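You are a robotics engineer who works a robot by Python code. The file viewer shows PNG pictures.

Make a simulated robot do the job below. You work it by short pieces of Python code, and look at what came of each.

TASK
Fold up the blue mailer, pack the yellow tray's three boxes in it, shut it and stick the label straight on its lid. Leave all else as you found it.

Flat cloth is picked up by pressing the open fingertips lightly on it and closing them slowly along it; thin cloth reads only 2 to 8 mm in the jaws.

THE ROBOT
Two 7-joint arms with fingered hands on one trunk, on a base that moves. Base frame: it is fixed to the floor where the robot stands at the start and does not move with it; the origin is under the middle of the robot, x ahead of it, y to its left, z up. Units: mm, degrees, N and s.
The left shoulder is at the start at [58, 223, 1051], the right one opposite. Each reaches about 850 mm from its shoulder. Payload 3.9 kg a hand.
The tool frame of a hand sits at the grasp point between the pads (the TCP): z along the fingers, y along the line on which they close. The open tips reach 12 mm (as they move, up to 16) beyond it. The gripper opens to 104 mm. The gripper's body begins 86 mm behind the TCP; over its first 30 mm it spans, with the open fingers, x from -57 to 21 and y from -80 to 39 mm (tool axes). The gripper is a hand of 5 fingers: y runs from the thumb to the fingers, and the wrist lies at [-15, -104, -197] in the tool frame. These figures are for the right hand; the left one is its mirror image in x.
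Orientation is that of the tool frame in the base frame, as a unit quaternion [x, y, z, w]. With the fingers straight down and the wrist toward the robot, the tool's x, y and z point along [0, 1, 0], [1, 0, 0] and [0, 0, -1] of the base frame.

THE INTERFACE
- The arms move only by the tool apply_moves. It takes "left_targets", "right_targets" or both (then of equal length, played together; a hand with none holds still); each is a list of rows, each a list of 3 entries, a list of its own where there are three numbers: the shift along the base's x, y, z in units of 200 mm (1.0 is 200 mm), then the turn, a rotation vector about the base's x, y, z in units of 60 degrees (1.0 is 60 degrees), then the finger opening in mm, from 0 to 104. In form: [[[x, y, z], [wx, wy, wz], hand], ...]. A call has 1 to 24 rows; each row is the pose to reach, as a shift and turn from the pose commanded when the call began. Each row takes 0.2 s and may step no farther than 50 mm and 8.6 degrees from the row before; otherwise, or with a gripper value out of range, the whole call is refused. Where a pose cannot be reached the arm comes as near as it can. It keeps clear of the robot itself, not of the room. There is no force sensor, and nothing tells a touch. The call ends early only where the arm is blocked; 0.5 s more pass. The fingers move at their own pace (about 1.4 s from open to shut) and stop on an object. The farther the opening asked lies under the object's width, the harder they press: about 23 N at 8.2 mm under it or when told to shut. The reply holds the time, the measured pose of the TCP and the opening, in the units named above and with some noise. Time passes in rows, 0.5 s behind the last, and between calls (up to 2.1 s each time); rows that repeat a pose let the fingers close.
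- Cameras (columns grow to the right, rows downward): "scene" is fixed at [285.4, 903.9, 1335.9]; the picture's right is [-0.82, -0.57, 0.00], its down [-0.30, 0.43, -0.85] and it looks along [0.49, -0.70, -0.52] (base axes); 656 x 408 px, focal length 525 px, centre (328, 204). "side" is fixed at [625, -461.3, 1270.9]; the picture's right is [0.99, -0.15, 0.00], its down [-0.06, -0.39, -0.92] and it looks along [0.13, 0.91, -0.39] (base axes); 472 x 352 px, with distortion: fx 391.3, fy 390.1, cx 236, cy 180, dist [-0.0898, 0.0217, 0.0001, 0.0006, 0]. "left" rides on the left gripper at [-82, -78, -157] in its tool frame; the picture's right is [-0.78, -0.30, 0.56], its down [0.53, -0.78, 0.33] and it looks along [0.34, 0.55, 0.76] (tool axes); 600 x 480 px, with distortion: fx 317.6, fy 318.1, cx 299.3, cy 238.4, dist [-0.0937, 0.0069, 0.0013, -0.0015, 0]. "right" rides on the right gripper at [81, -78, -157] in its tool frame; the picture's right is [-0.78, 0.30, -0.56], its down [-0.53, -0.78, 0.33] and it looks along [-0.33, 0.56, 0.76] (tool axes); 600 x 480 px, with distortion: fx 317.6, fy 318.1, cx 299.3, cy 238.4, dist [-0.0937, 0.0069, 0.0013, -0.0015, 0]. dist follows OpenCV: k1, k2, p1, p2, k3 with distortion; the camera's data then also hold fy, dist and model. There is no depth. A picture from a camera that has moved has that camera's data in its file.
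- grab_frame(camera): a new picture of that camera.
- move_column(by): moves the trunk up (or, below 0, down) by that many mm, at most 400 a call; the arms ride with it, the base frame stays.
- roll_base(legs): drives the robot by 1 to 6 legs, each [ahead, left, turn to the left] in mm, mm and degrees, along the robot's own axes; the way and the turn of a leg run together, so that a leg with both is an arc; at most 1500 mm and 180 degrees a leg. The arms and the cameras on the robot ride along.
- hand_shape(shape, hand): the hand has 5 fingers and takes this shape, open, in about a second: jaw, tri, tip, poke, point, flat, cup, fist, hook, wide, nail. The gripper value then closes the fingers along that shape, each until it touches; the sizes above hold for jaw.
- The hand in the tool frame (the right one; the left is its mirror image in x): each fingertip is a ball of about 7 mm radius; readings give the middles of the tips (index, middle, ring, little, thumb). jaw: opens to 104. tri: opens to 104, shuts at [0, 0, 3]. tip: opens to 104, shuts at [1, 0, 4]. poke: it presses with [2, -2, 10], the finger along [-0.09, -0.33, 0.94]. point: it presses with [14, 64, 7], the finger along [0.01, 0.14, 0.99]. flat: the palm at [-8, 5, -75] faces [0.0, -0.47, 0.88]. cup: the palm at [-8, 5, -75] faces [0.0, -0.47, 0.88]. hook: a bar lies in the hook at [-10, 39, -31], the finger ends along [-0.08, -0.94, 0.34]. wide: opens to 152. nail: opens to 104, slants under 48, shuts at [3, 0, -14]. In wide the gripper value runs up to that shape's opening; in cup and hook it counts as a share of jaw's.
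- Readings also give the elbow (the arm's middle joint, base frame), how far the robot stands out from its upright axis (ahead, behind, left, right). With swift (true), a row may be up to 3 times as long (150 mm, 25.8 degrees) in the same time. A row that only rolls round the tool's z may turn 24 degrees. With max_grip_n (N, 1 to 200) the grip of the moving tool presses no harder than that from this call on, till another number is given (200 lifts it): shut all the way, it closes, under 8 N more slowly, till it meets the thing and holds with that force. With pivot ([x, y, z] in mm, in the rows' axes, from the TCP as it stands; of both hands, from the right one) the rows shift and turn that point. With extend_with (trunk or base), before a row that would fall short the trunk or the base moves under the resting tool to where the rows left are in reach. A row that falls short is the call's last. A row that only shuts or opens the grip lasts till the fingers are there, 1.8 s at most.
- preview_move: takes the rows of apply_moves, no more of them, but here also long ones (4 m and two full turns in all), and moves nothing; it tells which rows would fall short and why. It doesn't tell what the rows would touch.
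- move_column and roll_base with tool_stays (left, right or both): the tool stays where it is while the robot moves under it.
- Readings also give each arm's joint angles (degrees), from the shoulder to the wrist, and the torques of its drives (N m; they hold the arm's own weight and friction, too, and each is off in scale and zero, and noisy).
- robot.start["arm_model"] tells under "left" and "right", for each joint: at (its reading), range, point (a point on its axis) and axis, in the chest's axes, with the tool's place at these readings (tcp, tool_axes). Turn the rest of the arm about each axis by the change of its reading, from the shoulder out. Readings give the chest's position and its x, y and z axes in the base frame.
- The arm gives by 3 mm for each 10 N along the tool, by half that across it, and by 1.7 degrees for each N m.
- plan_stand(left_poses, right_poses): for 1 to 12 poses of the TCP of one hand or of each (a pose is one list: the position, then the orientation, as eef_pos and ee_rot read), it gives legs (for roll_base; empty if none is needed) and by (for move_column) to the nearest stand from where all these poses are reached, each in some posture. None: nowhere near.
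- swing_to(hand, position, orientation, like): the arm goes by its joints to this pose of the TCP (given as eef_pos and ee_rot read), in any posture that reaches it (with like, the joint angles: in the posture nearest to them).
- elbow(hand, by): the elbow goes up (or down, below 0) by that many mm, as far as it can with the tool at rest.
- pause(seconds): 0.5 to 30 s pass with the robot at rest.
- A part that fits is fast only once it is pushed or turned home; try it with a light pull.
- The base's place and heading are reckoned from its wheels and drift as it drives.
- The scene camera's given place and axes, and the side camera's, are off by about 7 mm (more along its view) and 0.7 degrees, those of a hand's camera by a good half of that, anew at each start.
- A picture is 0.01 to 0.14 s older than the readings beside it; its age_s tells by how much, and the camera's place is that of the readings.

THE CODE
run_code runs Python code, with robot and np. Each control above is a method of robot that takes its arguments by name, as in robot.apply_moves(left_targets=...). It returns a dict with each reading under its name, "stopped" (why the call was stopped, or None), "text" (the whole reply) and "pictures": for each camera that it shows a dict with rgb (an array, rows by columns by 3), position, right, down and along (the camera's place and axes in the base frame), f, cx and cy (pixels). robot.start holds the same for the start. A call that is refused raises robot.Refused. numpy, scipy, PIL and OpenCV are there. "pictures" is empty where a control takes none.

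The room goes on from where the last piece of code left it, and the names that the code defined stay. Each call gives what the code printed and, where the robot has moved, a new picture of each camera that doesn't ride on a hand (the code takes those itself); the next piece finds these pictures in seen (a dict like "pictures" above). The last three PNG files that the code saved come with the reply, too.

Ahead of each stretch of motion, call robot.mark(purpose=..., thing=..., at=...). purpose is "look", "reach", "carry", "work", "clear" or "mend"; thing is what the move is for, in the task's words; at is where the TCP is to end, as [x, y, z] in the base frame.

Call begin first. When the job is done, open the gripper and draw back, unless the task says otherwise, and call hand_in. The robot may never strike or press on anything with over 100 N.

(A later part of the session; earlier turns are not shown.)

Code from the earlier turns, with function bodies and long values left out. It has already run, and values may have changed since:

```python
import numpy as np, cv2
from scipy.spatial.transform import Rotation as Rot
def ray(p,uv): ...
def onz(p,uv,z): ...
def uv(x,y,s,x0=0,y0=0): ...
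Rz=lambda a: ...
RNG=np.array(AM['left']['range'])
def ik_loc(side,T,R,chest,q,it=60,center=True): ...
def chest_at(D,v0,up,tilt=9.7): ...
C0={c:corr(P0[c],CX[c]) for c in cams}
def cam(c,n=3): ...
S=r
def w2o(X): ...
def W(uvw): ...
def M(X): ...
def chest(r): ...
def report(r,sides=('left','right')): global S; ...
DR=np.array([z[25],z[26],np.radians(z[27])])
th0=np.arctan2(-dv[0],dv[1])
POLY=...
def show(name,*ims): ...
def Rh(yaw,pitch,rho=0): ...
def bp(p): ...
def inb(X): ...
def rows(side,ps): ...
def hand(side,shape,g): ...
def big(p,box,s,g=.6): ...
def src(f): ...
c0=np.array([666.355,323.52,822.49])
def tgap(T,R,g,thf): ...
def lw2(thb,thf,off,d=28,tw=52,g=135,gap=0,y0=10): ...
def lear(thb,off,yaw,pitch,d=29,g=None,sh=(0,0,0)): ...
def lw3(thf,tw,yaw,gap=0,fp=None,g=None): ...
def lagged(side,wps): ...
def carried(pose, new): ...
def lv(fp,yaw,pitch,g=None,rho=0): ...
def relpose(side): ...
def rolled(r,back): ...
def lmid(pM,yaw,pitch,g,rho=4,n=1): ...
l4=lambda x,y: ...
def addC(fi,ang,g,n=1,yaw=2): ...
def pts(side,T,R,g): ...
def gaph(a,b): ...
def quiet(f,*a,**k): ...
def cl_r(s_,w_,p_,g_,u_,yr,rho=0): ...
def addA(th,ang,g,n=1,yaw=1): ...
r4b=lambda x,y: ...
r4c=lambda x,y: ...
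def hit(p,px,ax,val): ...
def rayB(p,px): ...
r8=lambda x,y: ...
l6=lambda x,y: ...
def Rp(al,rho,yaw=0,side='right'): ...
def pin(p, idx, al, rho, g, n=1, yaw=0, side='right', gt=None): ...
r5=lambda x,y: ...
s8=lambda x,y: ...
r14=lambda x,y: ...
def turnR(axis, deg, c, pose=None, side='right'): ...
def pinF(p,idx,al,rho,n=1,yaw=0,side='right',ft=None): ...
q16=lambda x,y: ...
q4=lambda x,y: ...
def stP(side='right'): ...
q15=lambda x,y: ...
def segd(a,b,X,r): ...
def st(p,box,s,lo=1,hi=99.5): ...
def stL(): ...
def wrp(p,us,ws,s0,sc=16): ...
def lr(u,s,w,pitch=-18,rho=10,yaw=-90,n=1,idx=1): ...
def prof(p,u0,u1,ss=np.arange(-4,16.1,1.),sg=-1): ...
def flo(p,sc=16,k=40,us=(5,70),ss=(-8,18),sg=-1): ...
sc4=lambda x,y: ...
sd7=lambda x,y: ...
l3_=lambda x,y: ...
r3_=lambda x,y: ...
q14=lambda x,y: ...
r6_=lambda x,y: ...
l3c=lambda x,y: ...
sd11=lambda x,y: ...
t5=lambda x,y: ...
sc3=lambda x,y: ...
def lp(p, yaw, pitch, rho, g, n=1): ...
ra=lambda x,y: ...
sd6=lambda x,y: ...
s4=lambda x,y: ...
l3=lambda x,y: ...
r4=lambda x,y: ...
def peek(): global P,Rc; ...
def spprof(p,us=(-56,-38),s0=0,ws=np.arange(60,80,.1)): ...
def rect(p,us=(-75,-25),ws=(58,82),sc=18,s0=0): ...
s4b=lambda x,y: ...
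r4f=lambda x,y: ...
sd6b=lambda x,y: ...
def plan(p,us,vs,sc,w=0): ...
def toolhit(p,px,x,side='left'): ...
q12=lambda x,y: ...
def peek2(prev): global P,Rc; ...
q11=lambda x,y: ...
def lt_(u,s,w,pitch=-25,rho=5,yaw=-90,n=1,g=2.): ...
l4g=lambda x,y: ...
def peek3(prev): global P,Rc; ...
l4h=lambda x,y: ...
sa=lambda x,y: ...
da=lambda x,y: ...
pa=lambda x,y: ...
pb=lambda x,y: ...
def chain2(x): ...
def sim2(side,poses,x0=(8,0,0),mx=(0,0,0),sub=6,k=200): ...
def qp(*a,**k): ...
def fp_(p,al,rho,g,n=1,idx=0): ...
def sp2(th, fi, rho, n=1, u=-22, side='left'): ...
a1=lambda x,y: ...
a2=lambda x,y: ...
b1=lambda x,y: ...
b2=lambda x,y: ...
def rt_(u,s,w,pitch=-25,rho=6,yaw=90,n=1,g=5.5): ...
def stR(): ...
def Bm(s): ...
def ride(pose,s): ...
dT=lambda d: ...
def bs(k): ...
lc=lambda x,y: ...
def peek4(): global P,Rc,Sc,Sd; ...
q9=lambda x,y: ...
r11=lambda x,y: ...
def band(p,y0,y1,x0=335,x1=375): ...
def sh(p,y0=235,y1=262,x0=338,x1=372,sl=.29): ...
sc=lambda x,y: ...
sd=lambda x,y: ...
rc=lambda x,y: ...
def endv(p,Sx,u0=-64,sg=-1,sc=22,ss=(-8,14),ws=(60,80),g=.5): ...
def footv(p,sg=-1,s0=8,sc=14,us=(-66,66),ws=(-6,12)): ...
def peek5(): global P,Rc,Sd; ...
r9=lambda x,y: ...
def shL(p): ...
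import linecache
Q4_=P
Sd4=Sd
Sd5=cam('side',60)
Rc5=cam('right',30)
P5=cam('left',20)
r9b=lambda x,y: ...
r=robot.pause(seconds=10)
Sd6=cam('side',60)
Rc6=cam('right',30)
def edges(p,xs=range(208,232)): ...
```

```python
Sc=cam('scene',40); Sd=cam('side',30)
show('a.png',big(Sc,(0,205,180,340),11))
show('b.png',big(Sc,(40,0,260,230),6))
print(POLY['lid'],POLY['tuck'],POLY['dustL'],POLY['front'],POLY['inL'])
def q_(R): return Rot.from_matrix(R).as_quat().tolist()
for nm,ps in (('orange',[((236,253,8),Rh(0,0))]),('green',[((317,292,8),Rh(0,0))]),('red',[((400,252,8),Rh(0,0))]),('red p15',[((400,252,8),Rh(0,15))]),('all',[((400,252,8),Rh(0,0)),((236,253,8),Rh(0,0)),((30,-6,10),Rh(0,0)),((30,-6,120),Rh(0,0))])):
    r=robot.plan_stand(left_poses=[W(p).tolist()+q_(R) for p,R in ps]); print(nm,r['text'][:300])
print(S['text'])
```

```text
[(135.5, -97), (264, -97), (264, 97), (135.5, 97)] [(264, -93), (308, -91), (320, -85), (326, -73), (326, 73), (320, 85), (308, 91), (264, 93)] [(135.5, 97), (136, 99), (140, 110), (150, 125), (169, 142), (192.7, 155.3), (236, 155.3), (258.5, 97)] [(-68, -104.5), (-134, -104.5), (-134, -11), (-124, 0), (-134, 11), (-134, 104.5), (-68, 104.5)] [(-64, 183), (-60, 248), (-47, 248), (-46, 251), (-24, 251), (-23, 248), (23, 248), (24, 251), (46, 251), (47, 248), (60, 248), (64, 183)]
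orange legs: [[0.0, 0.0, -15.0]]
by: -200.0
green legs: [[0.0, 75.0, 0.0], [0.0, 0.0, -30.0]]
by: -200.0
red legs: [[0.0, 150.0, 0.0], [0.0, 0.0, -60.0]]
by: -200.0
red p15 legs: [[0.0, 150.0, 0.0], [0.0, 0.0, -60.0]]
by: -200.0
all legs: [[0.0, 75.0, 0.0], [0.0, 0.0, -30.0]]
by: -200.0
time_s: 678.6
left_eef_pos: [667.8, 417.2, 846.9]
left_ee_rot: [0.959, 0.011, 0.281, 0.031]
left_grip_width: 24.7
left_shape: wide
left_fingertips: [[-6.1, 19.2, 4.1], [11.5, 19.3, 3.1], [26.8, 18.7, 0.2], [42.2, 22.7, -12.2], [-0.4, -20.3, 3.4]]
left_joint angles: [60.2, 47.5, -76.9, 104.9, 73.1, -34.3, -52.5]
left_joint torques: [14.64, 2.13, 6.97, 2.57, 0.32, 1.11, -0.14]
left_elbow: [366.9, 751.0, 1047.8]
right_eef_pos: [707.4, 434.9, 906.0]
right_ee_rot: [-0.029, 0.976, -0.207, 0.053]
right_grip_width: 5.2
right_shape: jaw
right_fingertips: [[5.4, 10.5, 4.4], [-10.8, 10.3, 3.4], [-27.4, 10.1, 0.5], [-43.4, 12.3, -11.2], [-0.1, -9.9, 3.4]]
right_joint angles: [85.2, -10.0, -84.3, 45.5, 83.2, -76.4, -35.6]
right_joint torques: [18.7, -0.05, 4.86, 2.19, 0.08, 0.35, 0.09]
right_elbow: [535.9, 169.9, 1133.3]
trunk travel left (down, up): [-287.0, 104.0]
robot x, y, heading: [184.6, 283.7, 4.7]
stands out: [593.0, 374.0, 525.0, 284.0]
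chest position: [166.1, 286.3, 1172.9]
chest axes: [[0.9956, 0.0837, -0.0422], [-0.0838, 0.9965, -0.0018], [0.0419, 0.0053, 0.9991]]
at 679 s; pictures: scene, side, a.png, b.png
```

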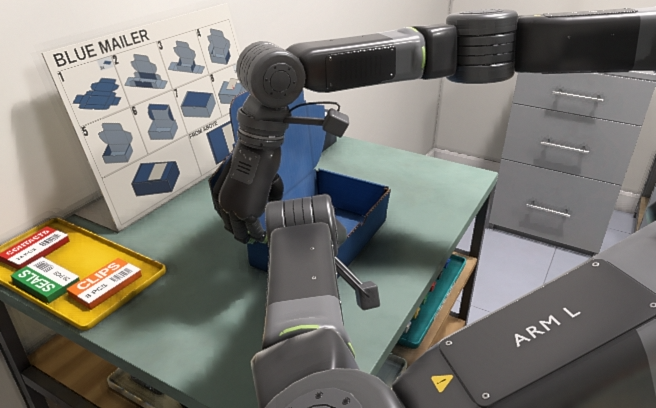

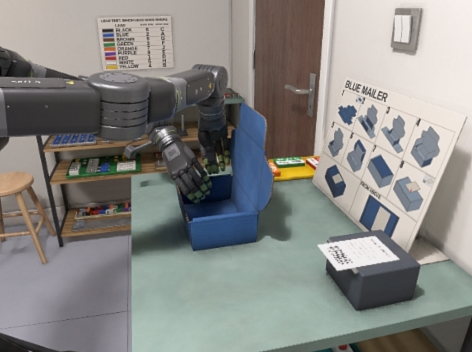

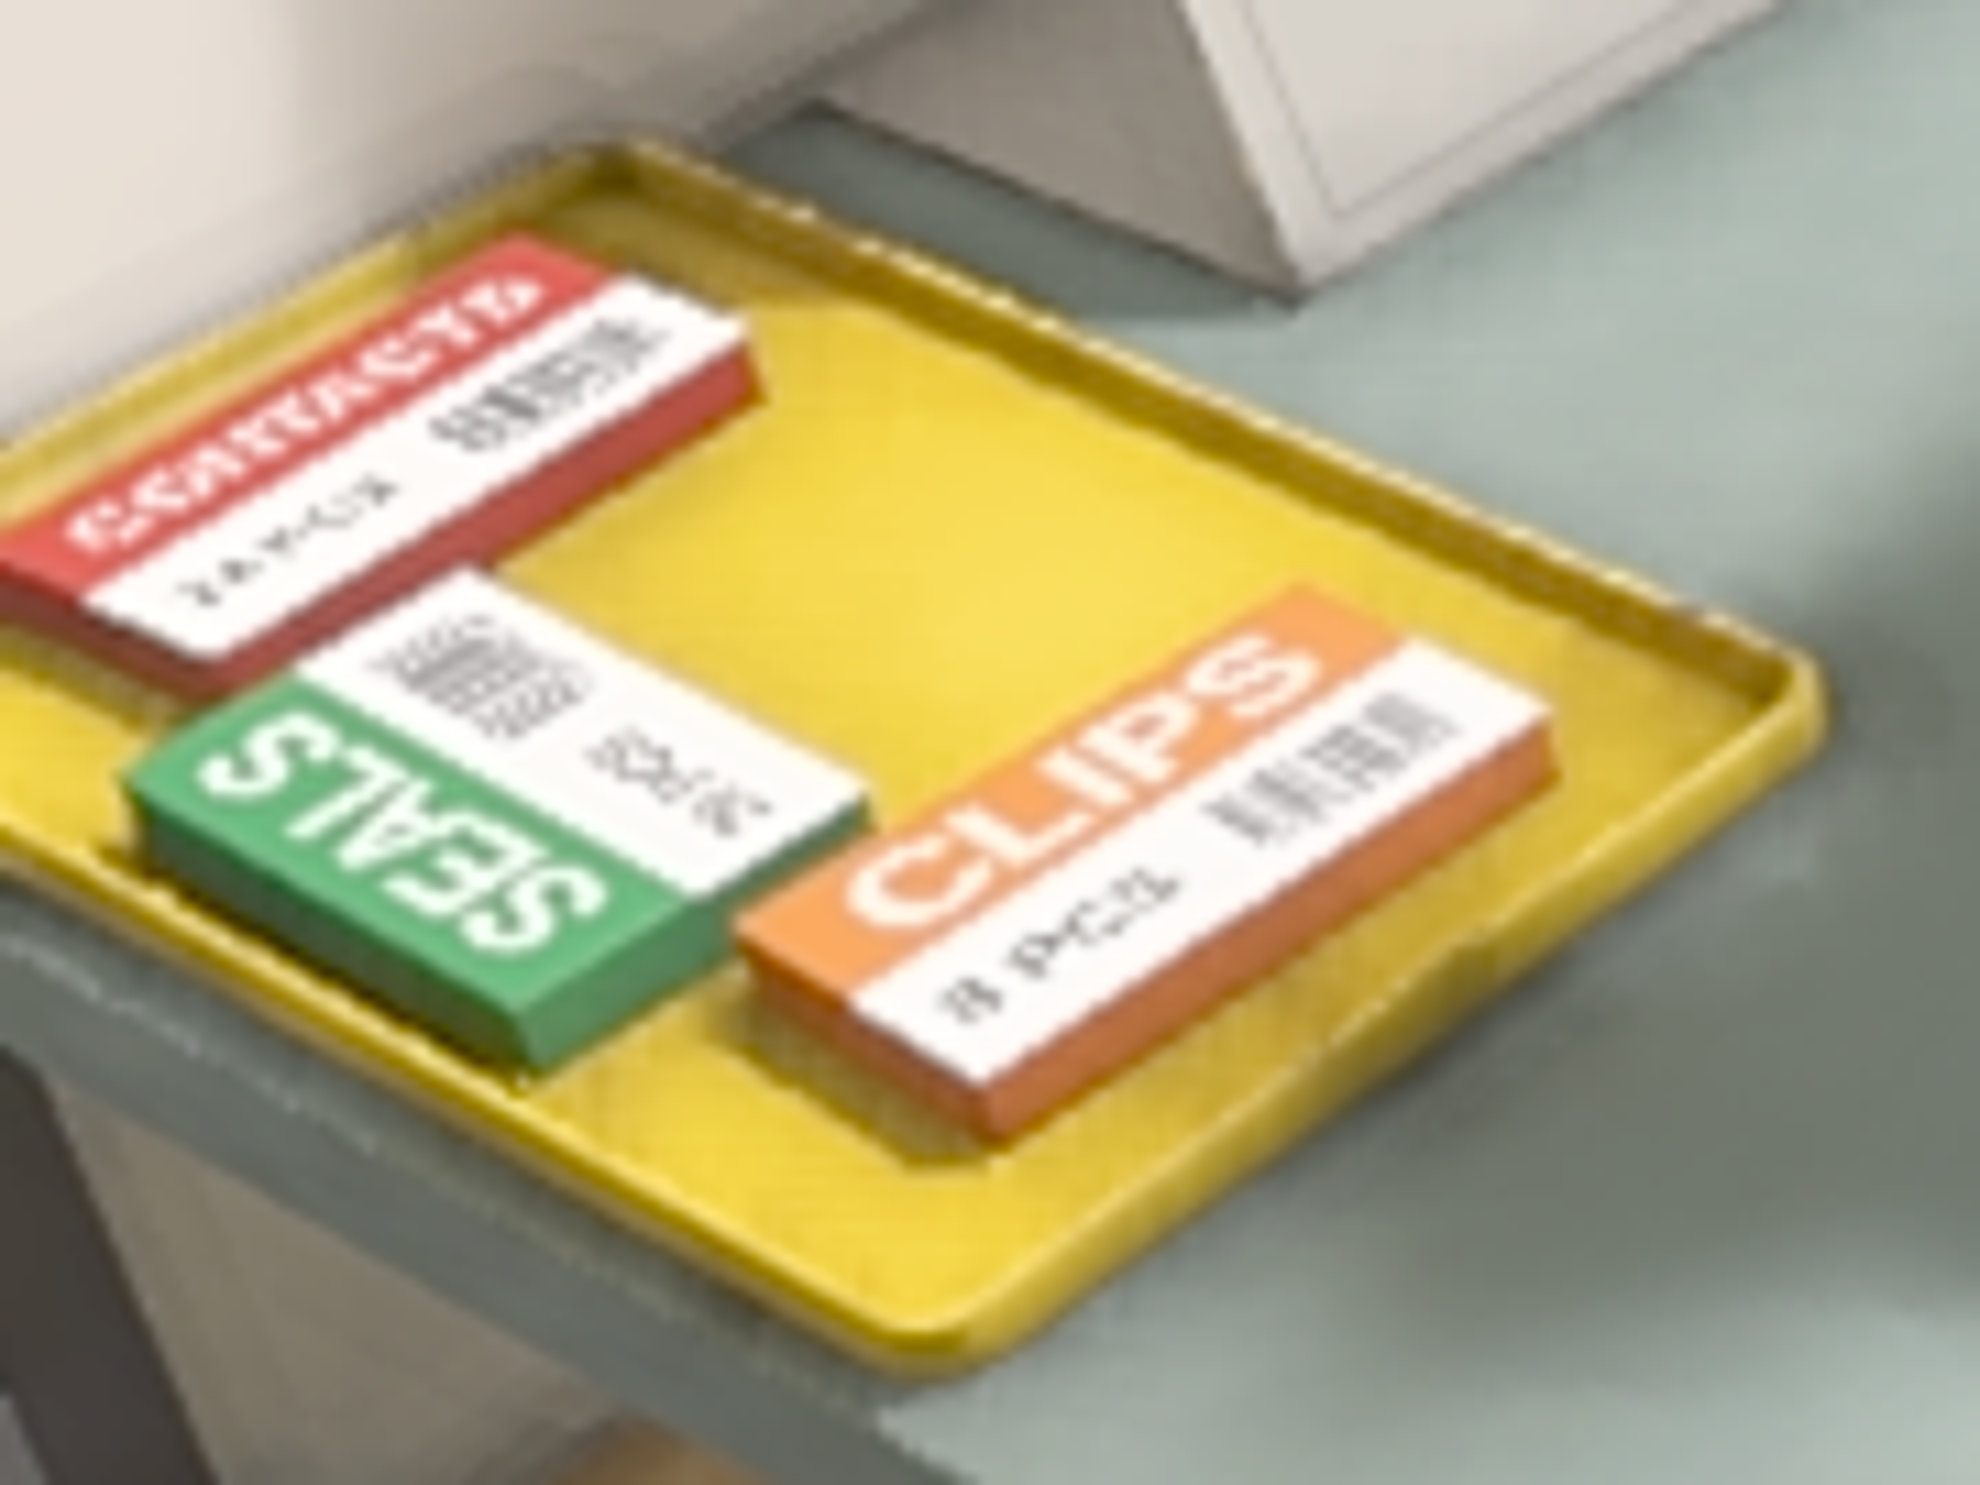

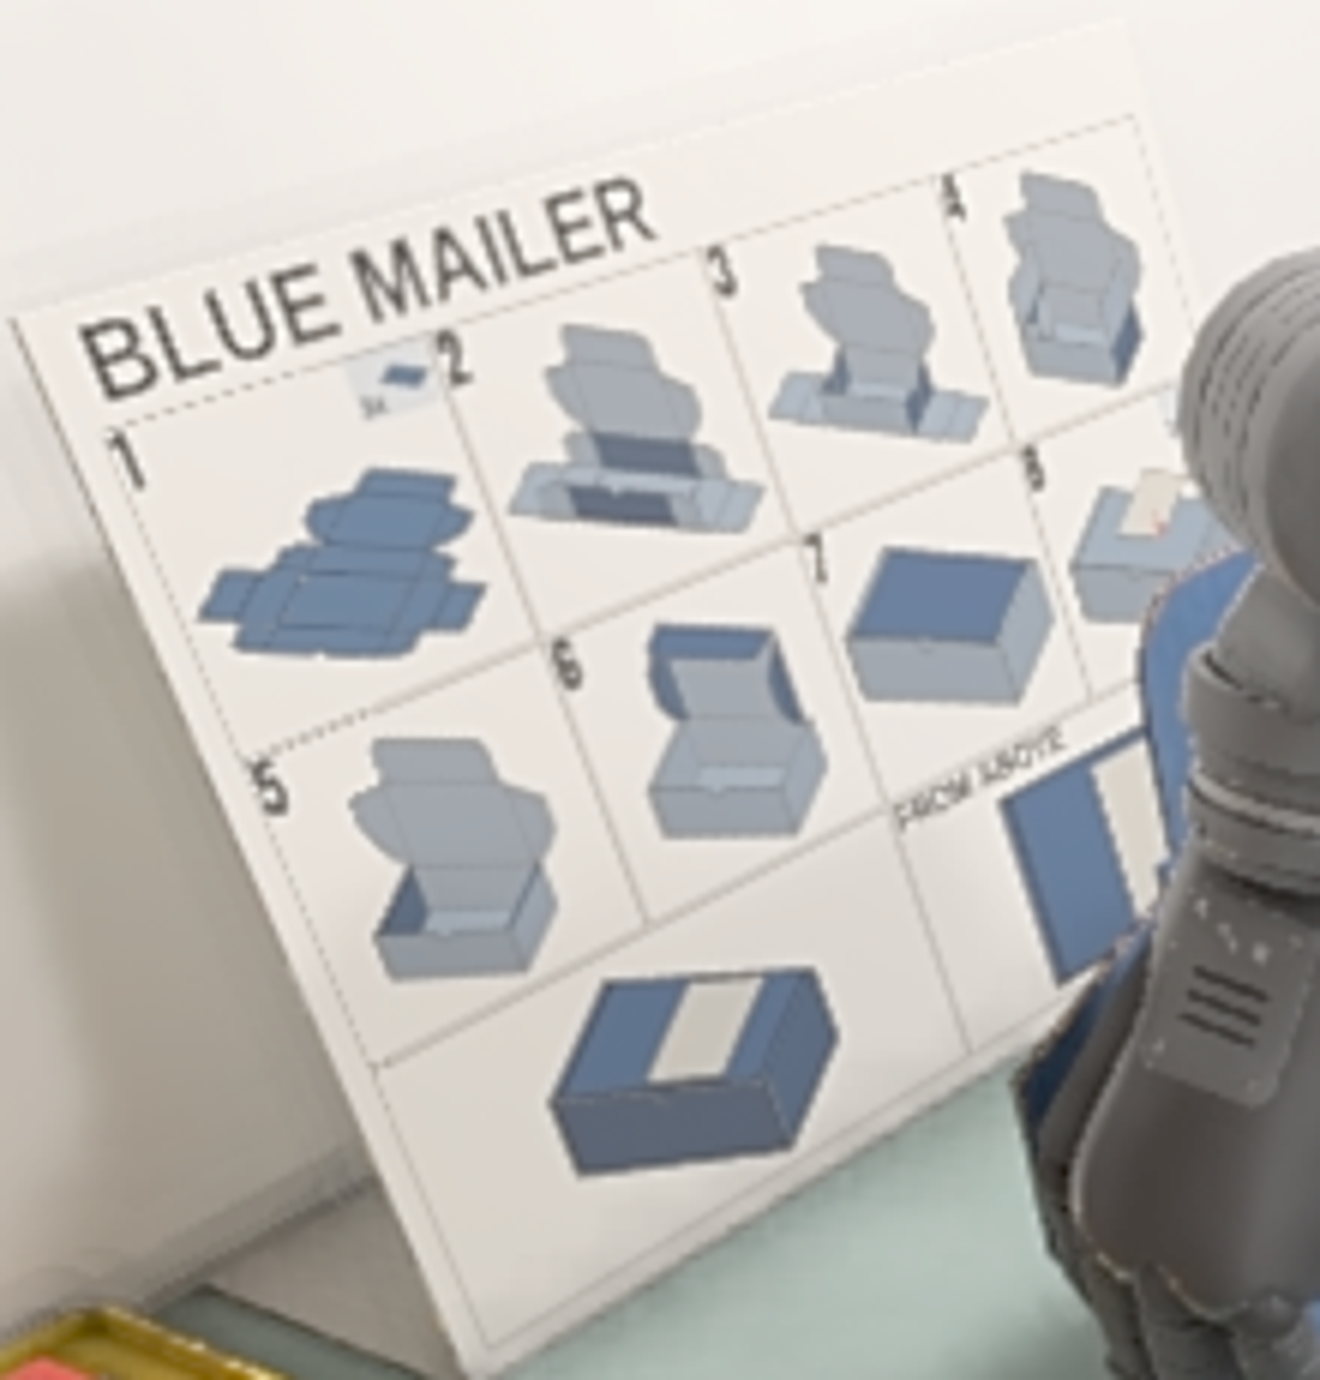

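```python
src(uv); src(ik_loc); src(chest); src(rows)
def hw(p,px,w):
    X=hit(p,px,2,w); return bp(X) if np.ndim(bp(X))==1 else bp(X)[0]
s11=lambda x,y:uv(x,y,11,0,205)
BX={}
for nm,pts in (('orange',[(980,1088),(1553,712),(1305,578),(730,930)]),('green',[(517,1010),(872,790),(462,563),(122,775)]),('red',[(205,662),(752,322),(520,230),(-15,550)])):
    Q=np.array([hw(Sc,s11(*p),14) for p in pts]); BX[nm]=Q
    e=np.roll(Q,-1,0)-Q
    print(nm,Q[:,:2].round(0).tolist(),'c',Q.mean(0).round(1),'sides',np.linalg.norm(e,axis=1).round(1),'ang',np.degrees(np.arctan2(e[:,1],e[:,0])).round(1))
for nm,px,w_ in (('tray FL',(925,1340),12),('tray FR',(1815,670),12),('tray BR',(620,140),12),('board foot',(1300,303),-2),('board back',(815,103),-2),('table back',(720,150),-2),('table left',(875,1420),-2),('table left',(1000,1485),-2)):
    print(nm,hw(Sc,s11(*px),w_).round(0))
print(c0,th0,M(np.array([184.6,283.7,822])),robot.start['chest position'],robot.start['chest axes'],robot.start['trunk travel left (down, up)'])
for j in robot.start['arm_model']['left']['joints'] if 'joints' in robot.start['arm_model']['left'] else [robot.start['arm_model']['left']]: print(j)
```

```text
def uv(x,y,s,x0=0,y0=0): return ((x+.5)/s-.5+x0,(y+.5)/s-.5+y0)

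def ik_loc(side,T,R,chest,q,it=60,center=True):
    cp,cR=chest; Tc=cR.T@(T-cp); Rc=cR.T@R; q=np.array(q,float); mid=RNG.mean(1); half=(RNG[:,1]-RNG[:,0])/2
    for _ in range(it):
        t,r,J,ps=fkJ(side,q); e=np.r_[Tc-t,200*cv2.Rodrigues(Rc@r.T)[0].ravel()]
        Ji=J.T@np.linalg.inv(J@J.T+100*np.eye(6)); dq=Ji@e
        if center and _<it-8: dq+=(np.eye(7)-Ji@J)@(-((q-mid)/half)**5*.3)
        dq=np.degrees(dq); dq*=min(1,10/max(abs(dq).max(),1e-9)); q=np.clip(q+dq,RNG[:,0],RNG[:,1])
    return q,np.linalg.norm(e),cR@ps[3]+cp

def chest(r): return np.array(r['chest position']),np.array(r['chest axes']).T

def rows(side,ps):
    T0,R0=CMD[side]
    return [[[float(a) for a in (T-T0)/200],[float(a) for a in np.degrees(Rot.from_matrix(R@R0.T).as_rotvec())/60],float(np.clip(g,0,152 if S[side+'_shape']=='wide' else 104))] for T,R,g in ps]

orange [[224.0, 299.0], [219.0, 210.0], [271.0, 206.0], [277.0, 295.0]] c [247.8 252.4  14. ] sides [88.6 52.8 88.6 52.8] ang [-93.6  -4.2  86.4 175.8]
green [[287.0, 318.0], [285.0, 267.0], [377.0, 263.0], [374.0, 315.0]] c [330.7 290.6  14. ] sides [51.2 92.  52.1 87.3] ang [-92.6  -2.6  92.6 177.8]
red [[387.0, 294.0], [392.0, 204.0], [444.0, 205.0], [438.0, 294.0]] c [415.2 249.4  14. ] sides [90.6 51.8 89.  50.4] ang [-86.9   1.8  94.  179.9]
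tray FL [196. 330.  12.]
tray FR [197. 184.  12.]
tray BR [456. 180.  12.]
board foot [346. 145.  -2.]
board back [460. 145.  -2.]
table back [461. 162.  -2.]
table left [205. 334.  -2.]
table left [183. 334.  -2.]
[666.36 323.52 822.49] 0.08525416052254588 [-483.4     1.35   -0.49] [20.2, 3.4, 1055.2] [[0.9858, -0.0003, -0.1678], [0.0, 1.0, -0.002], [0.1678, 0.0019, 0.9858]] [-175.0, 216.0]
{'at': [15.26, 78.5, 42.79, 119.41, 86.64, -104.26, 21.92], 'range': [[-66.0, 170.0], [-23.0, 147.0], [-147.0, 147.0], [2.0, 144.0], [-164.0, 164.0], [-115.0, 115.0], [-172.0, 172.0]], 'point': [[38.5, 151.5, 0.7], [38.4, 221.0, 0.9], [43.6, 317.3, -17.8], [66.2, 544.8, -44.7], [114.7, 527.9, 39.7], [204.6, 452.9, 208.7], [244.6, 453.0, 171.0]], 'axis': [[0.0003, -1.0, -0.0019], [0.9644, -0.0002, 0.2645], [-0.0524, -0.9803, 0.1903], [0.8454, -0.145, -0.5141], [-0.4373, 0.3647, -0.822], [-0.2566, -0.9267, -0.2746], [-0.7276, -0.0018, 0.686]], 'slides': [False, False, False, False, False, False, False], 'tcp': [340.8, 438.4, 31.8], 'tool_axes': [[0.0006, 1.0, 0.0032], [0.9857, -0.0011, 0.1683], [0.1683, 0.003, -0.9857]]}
at 679 s; pictures: none, as the robot has not moved
```

```python
def chestAt(by,dyaw=0,dv=0,du=0):
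    h=112+by; lean=9.66-.0648*h; x=20.2-.345*h; z=1055.2+h*1.05 if h>0 else 1055.2+h
    hd=np.radians(4.8+dyaw); b=np.array([184.6,283.7,0])+Rz(th0)@np.array([du,dv,0])
    return b+Rz(hd)@np.array([x,3.4,z]),Rz(hd)@Rot.from_euler('y',lean,degrees=True).as_matrix()
print(chestAt(0),RNG)
rng=np.random.default_rng(0)
def best(side,T,R,ch,n=6,q0=None):
    o=[]
    for k in range(n):
        q=np.array(S[side+'_joint angles'],float) if k==0 and q0 is None else (q0 if k==0 else rng.uniform(RNG[:,0]*.7+RNG[:,1]*.3,RNG[:,0]*.3+RNG[:,1]*.7))
        q,e,el=ik_loc(side,W(T),R,ch,q,it=50); o.append((round(e,1),q.round().astype(int).tolist(),M(el).round().tolist()))
        if e<1: break
    return min(o,key=lambda a:a[0])
for nm,c in (('orange',(248,252,8)),('green',(331,291,8)),('red',(415,249,8))):
    for by in (-100,-200,-280):
        for R,rn in [(Rh(0,0),'y0'),(Rh(0,4,0),'y0p4'),(Rh(-90,0,-30),'y-90r-30'),(Rh(-90,0,-45),'y-90r-45'),(Rh(-90,0,-60),'y-90r-60'),(Rh(90,0,45),'y90r45')]:
            b=best('left',c,R,chestAt(by),n=3)
            if b[0]<40: print(nm,by,rn,b)
for a in ((-90,0,-45),(90,0,45)): print(a,(Rz(th0).T@Rh(*a)).T.round(2).tolist())
```

```text
(array([ 165.94,  285.55, 1172.8 ]), array([[ 1.  , -0.08,  0.04],
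       [ 0.08,  1.  ,  0.  ],
       [-0.04,  0.  ,  1.  ]])) [[ -66.  170.]
 [ -23.  147.]
 [-147.  147.]
 [   2.  144.]
 [-164.  164.]
 [-115.  115.]
 [-172.  172.]]
orange -100 y0 (np.float64(0.0), [83, 28, -61, 56, 52, -65, 25], [-141.0, 365.0, 167.0])
orange -100 y0p4 (np.float64(0.0), [80, 30, -59, 61, 47, -63, 28], [-150.0, 375.0, 155.0])
orange -200 y0 (np.float64(0.0), [100, 35, -67, 68, 60, -75, 30], [-116.0, 398.0, 120.0])
orange -200 y0p4 (np.float64(0.0), [98, 37, -64, 73, 56, -73, 33], [-123.0, 407.0, 108.0])
orange -280 y0 (np.float64(0.0), [117, 37, -71, 71, 67, -82, 32], [-98.0, 407.0, 88.0])
orange -280 y0p4 (np.float64(0.0), [114, 39, -68, 76, 63, -80, 34], [-104.0, 418.0, 77.0])
green -100 y0 (np.float64(22.5), [90, 13, -52, 16, 52, -50, 1], [-103.0, 262.0, 220.0])
green -100 y0p4 (np.float64(15.3), [93, 9, -61, 5, 65, -45, -6], [-108.0, 283.0, 206.0])
green -200 y0 (np.float64(0.0), [109, 12, -57, 11, 59, -63, -3], [-73.0, 277.0, 166.0])
green -200 y0p4 (np.float64(0.0), [103, 21, -58, 32, 57, -63, 8], [-83.0, 325.0, 134.0])
green -280 y0 (np.float64(0.0), [118, 20, -60, 29, 60, -75, 6], [-58.0, 319.0, 103.0])
green -280 y0p4 (np.float64(0.0), [115, 25, -60, 40, 59, -73, 12], [-66.0, 347.0, 85.0])
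red -280 y0p4 (np.float64(39.0), [121, 3, -23, 2, 23, -57, -2], [-46.0, 247.0, 107.0])
(-90, 0, -45) [[0.71, 0.0, -0.71], [0.0, -1.0, 0.0], [-0.71, -0.0, -0.71]]
(90, 0, 45) [[-0.71, 0.0, 0.71], [0.0, 1.0, 0.0], [-0.71, 0.0, -0.71]]
at 679 s; pictures: none, as the robot has not moved
```

```python
for nm,c in (('orange',(248,252,8)),('green',(331,291,8)),('red',(415,249,8))):
    for by in (-100,-200,-280):
        for a in [(-90,0,30),(-90,0,45),(-90,0,60),(-90,0,70),(90,0,-45),(90,0,-60),(-80,0,50),(-100,0,50)]:
            b=best('left',c,Rh(*a),chestAt(by),n=3)
            if b[0]<40: print(nm,by,a,b)
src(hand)
X,r_,n_=hand('left','jaw',90)
for nm in np.unique(n_): print(nm,X[n_==nm].min(0).round(),X[n_==nm].max(0).round(),r_[n_==nm].max())
```

```text
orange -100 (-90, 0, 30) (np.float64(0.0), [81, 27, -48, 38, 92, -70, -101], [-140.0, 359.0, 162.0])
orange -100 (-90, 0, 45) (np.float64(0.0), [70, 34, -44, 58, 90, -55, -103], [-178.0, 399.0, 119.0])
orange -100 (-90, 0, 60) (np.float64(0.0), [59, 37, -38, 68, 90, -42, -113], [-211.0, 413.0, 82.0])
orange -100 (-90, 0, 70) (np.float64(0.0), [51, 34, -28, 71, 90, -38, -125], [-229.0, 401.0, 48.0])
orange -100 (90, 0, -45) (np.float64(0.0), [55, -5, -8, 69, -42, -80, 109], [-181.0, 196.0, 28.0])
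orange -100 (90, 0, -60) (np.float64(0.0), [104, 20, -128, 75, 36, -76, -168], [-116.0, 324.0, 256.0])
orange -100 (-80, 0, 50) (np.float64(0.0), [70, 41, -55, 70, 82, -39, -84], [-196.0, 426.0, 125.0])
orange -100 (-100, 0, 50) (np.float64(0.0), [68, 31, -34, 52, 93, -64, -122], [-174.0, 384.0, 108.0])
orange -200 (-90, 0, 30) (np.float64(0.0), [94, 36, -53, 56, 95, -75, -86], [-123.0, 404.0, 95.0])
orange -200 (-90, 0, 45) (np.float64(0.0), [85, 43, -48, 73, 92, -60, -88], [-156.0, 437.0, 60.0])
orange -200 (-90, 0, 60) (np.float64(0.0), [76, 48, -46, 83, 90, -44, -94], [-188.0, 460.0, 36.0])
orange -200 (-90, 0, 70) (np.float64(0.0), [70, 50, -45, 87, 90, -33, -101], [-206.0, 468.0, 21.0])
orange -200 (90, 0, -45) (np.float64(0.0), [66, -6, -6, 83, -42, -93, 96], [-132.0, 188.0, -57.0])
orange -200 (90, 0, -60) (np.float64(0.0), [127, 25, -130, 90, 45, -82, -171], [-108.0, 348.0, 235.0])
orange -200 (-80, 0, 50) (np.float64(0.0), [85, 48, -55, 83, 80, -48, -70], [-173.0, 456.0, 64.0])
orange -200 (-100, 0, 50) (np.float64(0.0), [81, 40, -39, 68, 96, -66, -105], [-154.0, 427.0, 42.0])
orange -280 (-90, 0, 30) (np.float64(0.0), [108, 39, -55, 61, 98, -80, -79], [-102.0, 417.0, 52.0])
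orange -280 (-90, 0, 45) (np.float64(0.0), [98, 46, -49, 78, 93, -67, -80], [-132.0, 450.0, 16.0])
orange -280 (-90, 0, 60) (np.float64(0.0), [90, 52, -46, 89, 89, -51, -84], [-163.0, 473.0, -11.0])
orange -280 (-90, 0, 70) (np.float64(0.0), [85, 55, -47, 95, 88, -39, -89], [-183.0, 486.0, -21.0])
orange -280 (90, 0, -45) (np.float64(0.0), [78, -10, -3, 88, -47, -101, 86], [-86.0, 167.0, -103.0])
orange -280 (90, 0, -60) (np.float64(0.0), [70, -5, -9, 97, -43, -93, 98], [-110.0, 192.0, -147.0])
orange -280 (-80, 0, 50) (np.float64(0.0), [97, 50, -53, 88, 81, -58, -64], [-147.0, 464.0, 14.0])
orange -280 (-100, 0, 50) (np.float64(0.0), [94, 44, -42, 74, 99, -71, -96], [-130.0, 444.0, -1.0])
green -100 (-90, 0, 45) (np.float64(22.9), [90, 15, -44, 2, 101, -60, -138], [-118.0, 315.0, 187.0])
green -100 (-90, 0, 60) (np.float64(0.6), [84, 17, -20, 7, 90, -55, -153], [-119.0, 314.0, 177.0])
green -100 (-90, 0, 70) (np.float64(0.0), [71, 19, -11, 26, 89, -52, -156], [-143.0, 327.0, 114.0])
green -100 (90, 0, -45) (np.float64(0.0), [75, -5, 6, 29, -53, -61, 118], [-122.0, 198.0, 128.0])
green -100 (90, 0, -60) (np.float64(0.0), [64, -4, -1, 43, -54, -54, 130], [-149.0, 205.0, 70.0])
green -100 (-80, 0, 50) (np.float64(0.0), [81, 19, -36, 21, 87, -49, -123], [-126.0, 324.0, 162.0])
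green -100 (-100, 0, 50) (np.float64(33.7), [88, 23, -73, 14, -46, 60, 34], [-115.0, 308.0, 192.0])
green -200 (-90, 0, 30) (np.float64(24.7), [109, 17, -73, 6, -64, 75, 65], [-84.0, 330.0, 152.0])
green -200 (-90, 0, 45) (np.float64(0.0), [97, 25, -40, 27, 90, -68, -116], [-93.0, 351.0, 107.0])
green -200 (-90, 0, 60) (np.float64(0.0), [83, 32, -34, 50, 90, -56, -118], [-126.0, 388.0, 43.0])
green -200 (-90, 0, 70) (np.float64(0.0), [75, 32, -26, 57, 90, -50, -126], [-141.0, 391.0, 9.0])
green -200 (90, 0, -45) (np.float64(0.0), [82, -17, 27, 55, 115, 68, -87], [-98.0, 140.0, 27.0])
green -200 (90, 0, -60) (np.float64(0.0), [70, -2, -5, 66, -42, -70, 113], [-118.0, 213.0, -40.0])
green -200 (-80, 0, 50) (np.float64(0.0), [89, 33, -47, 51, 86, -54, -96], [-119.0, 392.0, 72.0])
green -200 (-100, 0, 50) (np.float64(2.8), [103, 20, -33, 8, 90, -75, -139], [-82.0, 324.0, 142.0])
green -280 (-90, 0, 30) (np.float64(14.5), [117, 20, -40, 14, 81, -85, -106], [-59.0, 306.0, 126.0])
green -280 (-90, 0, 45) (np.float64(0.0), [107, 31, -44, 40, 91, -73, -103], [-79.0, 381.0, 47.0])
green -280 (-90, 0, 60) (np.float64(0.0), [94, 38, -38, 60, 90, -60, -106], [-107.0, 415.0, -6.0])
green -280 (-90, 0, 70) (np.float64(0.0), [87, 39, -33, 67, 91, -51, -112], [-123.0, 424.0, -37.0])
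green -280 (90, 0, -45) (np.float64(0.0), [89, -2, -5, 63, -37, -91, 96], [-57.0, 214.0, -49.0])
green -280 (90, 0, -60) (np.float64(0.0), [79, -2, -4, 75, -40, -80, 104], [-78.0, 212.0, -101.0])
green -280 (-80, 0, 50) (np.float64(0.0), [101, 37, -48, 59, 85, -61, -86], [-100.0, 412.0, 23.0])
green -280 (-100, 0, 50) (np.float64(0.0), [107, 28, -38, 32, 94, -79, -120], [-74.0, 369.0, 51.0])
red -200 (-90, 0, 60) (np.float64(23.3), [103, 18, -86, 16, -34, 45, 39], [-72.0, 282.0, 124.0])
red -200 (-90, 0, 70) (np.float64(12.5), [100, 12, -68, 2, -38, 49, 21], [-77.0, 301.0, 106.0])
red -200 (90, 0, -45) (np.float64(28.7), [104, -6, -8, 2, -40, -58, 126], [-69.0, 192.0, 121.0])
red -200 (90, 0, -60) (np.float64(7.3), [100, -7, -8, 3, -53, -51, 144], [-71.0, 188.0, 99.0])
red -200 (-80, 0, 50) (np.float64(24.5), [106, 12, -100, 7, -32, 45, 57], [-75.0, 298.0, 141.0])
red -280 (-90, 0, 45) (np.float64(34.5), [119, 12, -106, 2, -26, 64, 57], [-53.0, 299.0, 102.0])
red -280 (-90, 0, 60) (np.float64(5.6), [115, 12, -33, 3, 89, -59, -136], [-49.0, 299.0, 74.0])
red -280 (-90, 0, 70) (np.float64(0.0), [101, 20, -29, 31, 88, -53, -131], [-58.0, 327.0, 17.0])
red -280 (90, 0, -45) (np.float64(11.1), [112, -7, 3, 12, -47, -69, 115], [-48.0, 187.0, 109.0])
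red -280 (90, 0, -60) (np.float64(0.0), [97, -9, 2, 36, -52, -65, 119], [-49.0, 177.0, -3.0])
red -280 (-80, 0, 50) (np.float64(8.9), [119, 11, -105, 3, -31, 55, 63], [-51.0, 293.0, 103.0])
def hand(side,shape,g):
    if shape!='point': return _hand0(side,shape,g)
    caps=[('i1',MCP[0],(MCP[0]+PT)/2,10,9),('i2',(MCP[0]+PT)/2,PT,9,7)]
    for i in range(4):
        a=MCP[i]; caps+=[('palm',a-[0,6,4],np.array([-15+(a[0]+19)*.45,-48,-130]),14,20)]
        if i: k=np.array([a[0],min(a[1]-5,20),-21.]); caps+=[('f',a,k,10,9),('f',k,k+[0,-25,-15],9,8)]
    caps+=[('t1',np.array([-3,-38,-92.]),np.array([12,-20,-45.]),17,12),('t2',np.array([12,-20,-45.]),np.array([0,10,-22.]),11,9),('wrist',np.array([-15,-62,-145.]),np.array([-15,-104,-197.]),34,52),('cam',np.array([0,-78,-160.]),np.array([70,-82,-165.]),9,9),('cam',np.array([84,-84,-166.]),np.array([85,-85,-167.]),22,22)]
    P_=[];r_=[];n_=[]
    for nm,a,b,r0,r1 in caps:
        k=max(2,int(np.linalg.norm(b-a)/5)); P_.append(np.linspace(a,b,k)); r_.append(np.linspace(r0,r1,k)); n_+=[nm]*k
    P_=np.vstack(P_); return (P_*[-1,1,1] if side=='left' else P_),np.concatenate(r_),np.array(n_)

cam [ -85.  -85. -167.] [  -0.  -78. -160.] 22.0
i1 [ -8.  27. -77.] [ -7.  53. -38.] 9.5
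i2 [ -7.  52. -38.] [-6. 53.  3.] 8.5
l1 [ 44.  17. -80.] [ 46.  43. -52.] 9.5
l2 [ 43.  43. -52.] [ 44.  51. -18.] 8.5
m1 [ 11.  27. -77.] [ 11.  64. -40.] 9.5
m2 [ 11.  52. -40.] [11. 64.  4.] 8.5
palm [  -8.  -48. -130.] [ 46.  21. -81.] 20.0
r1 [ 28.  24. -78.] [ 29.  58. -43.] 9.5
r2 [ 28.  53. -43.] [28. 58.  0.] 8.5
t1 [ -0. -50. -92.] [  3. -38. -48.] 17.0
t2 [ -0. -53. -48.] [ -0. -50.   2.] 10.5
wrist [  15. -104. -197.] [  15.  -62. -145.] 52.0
at 679 s; pictures: none, as the robot has not moved
```

```python
import re
ks=sorted([k for k in linecache.cache if re.fullmatch(r'code\d+',k)],key=lambda k:int(k[4:]))
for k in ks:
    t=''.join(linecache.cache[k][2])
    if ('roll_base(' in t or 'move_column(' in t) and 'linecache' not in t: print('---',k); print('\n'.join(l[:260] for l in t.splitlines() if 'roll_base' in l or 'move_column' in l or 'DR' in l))
print(robot.start['stands out'],DR); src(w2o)
ps=robot.start['pictures']
show('a.png',np.pad(ps['scene']['rgb'],((0,72),(0,0),(0,0))),ps['left']['rgb'],ps['right']['rgb'])
```

```text
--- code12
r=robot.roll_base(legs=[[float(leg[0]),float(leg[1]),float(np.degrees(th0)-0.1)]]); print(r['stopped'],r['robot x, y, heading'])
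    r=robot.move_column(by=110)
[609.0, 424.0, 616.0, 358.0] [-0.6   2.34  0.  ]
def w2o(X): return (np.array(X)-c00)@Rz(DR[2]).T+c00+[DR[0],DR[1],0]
at 679 s; pictures: a.png
```

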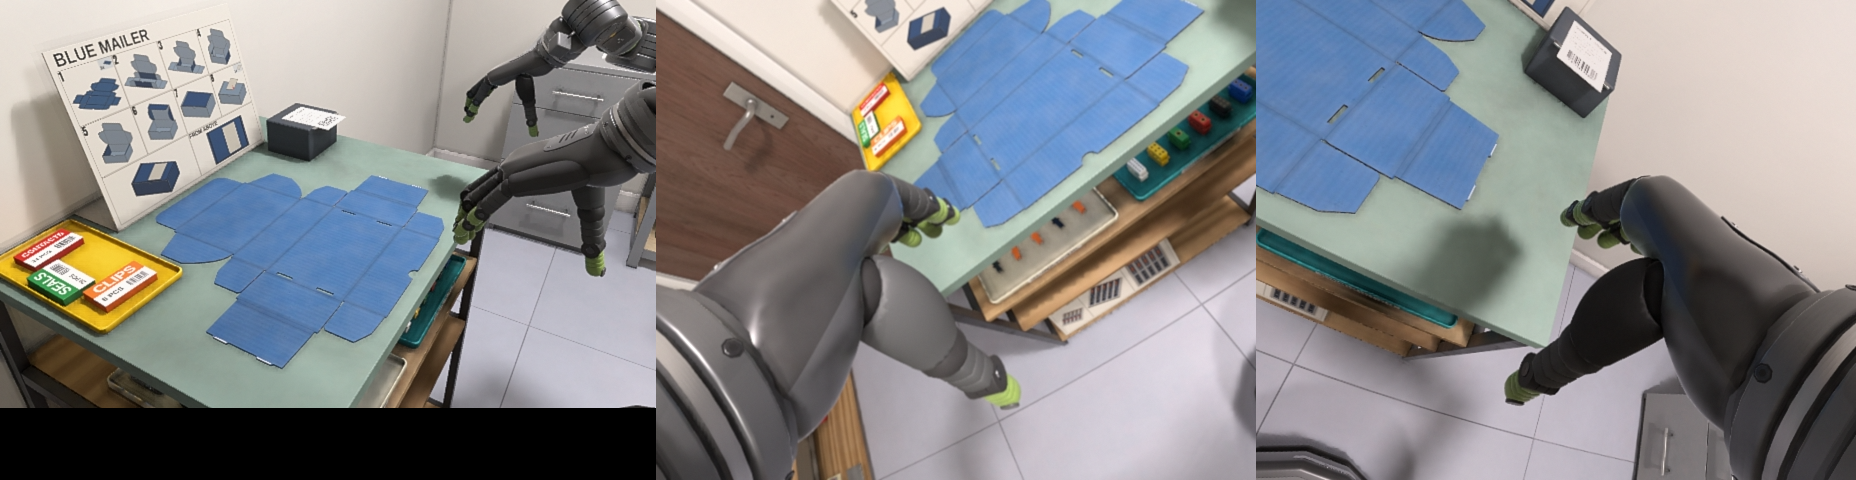

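```python
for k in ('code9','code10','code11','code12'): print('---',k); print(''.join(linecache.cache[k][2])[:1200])
pr=ps['right']; pl_=ps['left']
show('a.png',big(pr,(0,400,200,480),6,g=.5),big(pl_,(520,280,600,480),4,g=.5))
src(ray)
```

```text
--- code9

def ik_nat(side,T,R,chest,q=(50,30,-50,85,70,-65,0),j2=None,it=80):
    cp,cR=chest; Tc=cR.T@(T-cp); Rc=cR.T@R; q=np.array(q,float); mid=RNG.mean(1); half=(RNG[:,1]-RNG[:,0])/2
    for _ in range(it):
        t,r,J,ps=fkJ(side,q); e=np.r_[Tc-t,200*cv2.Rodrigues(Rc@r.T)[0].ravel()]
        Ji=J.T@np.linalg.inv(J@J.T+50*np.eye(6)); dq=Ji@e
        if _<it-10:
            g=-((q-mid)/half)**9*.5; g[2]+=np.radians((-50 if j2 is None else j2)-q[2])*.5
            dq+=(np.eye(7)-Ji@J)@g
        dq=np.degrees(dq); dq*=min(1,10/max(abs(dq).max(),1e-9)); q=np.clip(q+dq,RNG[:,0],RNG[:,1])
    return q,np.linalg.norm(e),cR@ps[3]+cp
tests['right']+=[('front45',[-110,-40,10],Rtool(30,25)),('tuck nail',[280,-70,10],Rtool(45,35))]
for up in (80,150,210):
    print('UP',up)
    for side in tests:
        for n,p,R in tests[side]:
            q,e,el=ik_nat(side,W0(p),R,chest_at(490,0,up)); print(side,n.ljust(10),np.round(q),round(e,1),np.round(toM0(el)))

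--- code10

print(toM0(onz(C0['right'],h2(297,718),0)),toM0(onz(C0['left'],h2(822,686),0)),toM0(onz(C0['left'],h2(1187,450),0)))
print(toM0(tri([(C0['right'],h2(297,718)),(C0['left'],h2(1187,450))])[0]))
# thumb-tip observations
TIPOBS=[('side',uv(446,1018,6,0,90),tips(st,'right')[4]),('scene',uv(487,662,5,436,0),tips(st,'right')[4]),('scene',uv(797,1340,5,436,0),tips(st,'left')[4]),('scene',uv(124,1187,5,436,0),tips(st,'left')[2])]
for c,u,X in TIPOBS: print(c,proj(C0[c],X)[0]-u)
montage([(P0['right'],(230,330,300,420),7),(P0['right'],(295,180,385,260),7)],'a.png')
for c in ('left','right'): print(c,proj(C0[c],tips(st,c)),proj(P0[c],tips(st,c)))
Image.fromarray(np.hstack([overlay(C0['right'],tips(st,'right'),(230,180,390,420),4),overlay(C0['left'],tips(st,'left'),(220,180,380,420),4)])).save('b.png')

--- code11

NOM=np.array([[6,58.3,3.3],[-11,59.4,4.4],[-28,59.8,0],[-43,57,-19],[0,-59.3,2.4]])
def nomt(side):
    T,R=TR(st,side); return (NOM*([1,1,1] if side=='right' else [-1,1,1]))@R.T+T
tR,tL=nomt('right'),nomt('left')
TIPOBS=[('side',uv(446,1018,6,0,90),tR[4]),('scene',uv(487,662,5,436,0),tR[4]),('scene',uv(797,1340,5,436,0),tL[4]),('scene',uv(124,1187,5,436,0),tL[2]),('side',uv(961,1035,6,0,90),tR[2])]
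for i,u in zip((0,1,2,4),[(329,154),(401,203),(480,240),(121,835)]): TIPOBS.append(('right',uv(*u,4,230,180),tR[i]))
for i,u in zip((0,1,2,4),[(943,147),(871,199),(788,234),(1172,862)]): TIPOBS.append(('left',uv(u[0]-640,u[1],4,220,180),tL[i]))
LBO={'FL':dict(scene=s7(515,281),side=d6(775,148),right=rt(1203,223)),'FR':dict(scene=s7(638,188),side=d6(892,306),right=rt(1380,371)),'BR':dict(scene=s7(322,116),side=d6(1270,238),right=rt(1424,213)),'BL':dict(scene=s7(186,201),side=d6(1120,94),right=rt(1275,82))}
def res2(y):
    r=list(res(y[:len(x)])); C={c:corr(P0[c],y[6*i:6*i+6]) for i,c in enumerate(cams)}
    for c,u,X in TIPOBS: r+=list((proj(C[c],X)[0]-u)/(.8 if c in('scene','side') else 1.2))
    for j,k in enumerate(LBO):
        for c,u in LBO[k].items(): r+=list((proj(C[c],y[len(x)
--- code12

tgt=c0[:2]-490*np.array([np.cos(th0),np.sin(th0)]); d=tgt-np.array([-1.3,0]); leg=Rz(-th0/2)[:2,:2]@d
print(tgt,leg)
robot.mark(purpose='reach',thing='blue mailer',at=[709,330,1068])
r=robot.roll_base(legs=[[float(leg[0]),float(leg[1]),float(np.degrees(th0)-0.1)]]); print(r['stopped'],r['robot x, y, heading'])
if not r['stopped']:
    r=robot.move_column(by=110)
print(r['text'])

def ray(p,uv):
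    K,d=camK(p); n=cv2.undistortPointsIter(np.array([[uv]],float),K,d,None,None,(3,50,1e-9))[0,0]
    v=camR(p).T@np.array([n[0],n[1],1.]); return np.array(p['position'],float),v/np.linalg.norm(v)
at 679 s; pictures: a.png
```

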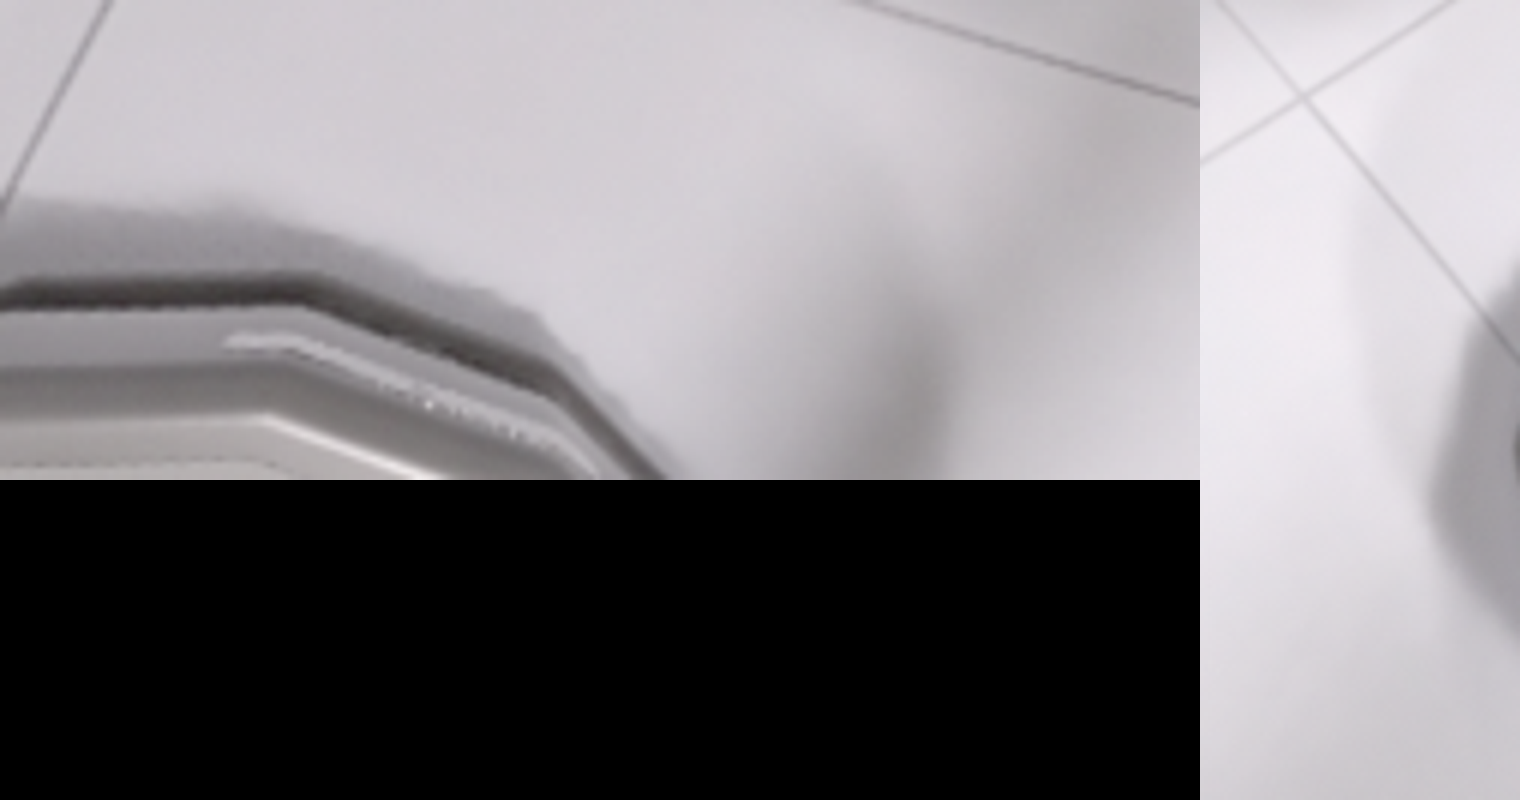

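```python
for z in (30,80,150):
    print(z,[onz(C0['right'],uv(*p,6,0,400),z)[:2].round().tolist() for p in ((20,280),(310,272),(550,358),(665,478))], onz(C0['left'],uv(1515-1200,450,4,520,280),z)[:2].round())
# lower shelf front in M
for z in (100,200,300): print(z,M(w2o(onz(C0['left'],(1200-656,290),z))).round())
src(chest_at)
```

```text
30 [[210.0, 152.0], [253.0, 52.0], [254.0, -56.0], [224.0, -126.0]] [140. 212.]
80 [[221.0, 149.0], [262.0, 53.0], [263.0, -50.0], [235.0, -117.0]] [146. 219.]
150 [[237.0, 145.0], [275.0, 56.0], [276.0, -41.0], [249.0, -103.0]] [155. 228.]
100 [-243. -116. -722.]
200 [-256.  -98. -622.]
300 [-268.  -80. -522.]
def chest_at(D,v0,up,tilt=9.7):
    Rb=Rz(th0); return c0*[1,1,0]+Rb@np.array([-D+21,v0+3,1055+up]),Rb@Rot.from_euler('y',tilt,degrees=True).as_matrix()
at 679 s; pictures: none, as the robot has not moved
```

```python
tests=[('or',(248,252,10),Rh(-90,0,25)),('red',(415,249,10),Rh(-90,0,38)),('gr',(331,289,10),Rh(0,0)),('p1',(38,-6,12),Rh(-90,0,25)),('p2',(38,-6,25),Rh(-90,0,38)),('p3',(38,-6,36),Rh(-90,0,0)),('l1',(20,60,110),Rh(-90,0,25)),('l3',(20,60,110),Rh(-90,0,0))]
q0=np.array([85,40,-50,70,90,-65,-85.])
for by in (-130,-200):
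  for dyaw,dv,du in ((-20,50,35),(-30,70,35),(-30,120,35),(-40,120,35),(-40,170,35)):
    ch=chestAt(by,dyaw,dv,du); o=[]
    for nm,T,R in tests:
        q,e,el=ik_loc('left',W(T),R,ch,q0 if nm!='gr' else q0*[1,1,1,1,.7,1,0],it=50); o.append(f"{nm}:{e:.0f}/e{q[3]:.0f}/w{q[5]:.0f}/el{M(el)[2]:.0f}")
    print(by,dyaw,dv,du,' '.join(o))
```

```text
-130 -20 50 35 or:0/e82/w-66/el134 red:0/e20/w-67/el165 gr:0/e69/w-69/el154 p1:0/e128/w-67/el130 p2:0/e135/w-71/el121 p3:0/e111/w-70/el151 l1:0/e134/w-71/el196 l3:0/e116/w-76/el192
-130 -30 70 35 or:0/e90/w-53/el194 red:0/e44/w-65/el129 gr:0/e79/w-68/el165 p1:0/e134/w-68/el139 p2:0/e141/w-73/el131 p3:0/e118/w-68/el155 l1:0/e140/w-72/el198 l3:0/e123/w-75/el192
-130 -30 120 35 or:0/e93/w-55/el169 red:0/e49/w-61/el125 gr:0/e80/w-71/el161 p1:0/e129/w-70/el136 p2:0/e135/w-77/el131 p3:0/e113/w-69/el153 l1:0/e136/w-74/el205 l3:0/e120/w-74/el194
-130 -40 120 35 or:0/e98/w-44/el234 red:0/e58/w-58/el131 gr:0/e87/w-64/el199 p1:0/e137/w-70/el147 p2:0/e143/w-78/el141 p3:0/e121/w-67/el161 l1:0/e143/w-75/el203 l3:0/e127/w-74/el198
-130 -40 170 35 or:0/e100/w-42/el229 red:0/e61/w-55/el130 gr:0/e88/w-70/el180 p1:0/e130/w-73/el142 p2:0/e136/w-81/el140 p3:0/e116/w-68/el156 l1:0/e139/w-77/el208 l3:0/e123/w-74/el195
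-200 -20 50 35 or:0/e86/w-73/el93 red:0/e39/w-71/el98 gr:0/e75/w-76/el116 p1:0/e131/w-71/el114 p2:0/e139/w-75/el119 p3:0/e113/w-75/el121 l1:0/e132/w-77/el165 l3:0/e115/w-82/el156
-200 -30 70 35 or:0/e93/w-61/el145 red:0/e53/w-69/el85 gr:0/e83/w-77/el117 p1:0/e138/w-73/el115 p2:3/e144/w-78/el122 p3:0/e120/w-75/el119 l1:0/e137/w-81/el157 l3:0/e121/w-83/el148
-200 -30 120 35 or:0/e96/w-63/el122 red:0/e57/w-66/el82 gr:0/e85/w-79/el117 p1:0/e132/w-75/el123 p2:0/e139/w-80/el135 p3:0/e115/w-74/el123 l1:0/e134/w-80/el176 l3:0/e118/w-81/el158
-200 -40 120 35 or:0/e100/w-56/el162 red:0/e64/w-63/el95 gr:0/e90/w-73/el143 p1:0/e140/w-76/el118 p2:16/e144/w-82/el128 p3:0/e123/w-75/el120 l1:0/e140/w-85/el157 l3:0/e124/w-84/el145
-200 -40 170 35 or:0/e103/w-53/el166 red:0/e67/w-61/el89 gr:0/e91/w-80/el126 p1:0/e134/w-77/el126 p2:0/e140/w-84/el141 p3:0/e118/w-74/el123 l1:0/e136/w-84/el176 l3:0/e121/w-82/el155
at 679 s; pictures: none, as the robot has not moved
```

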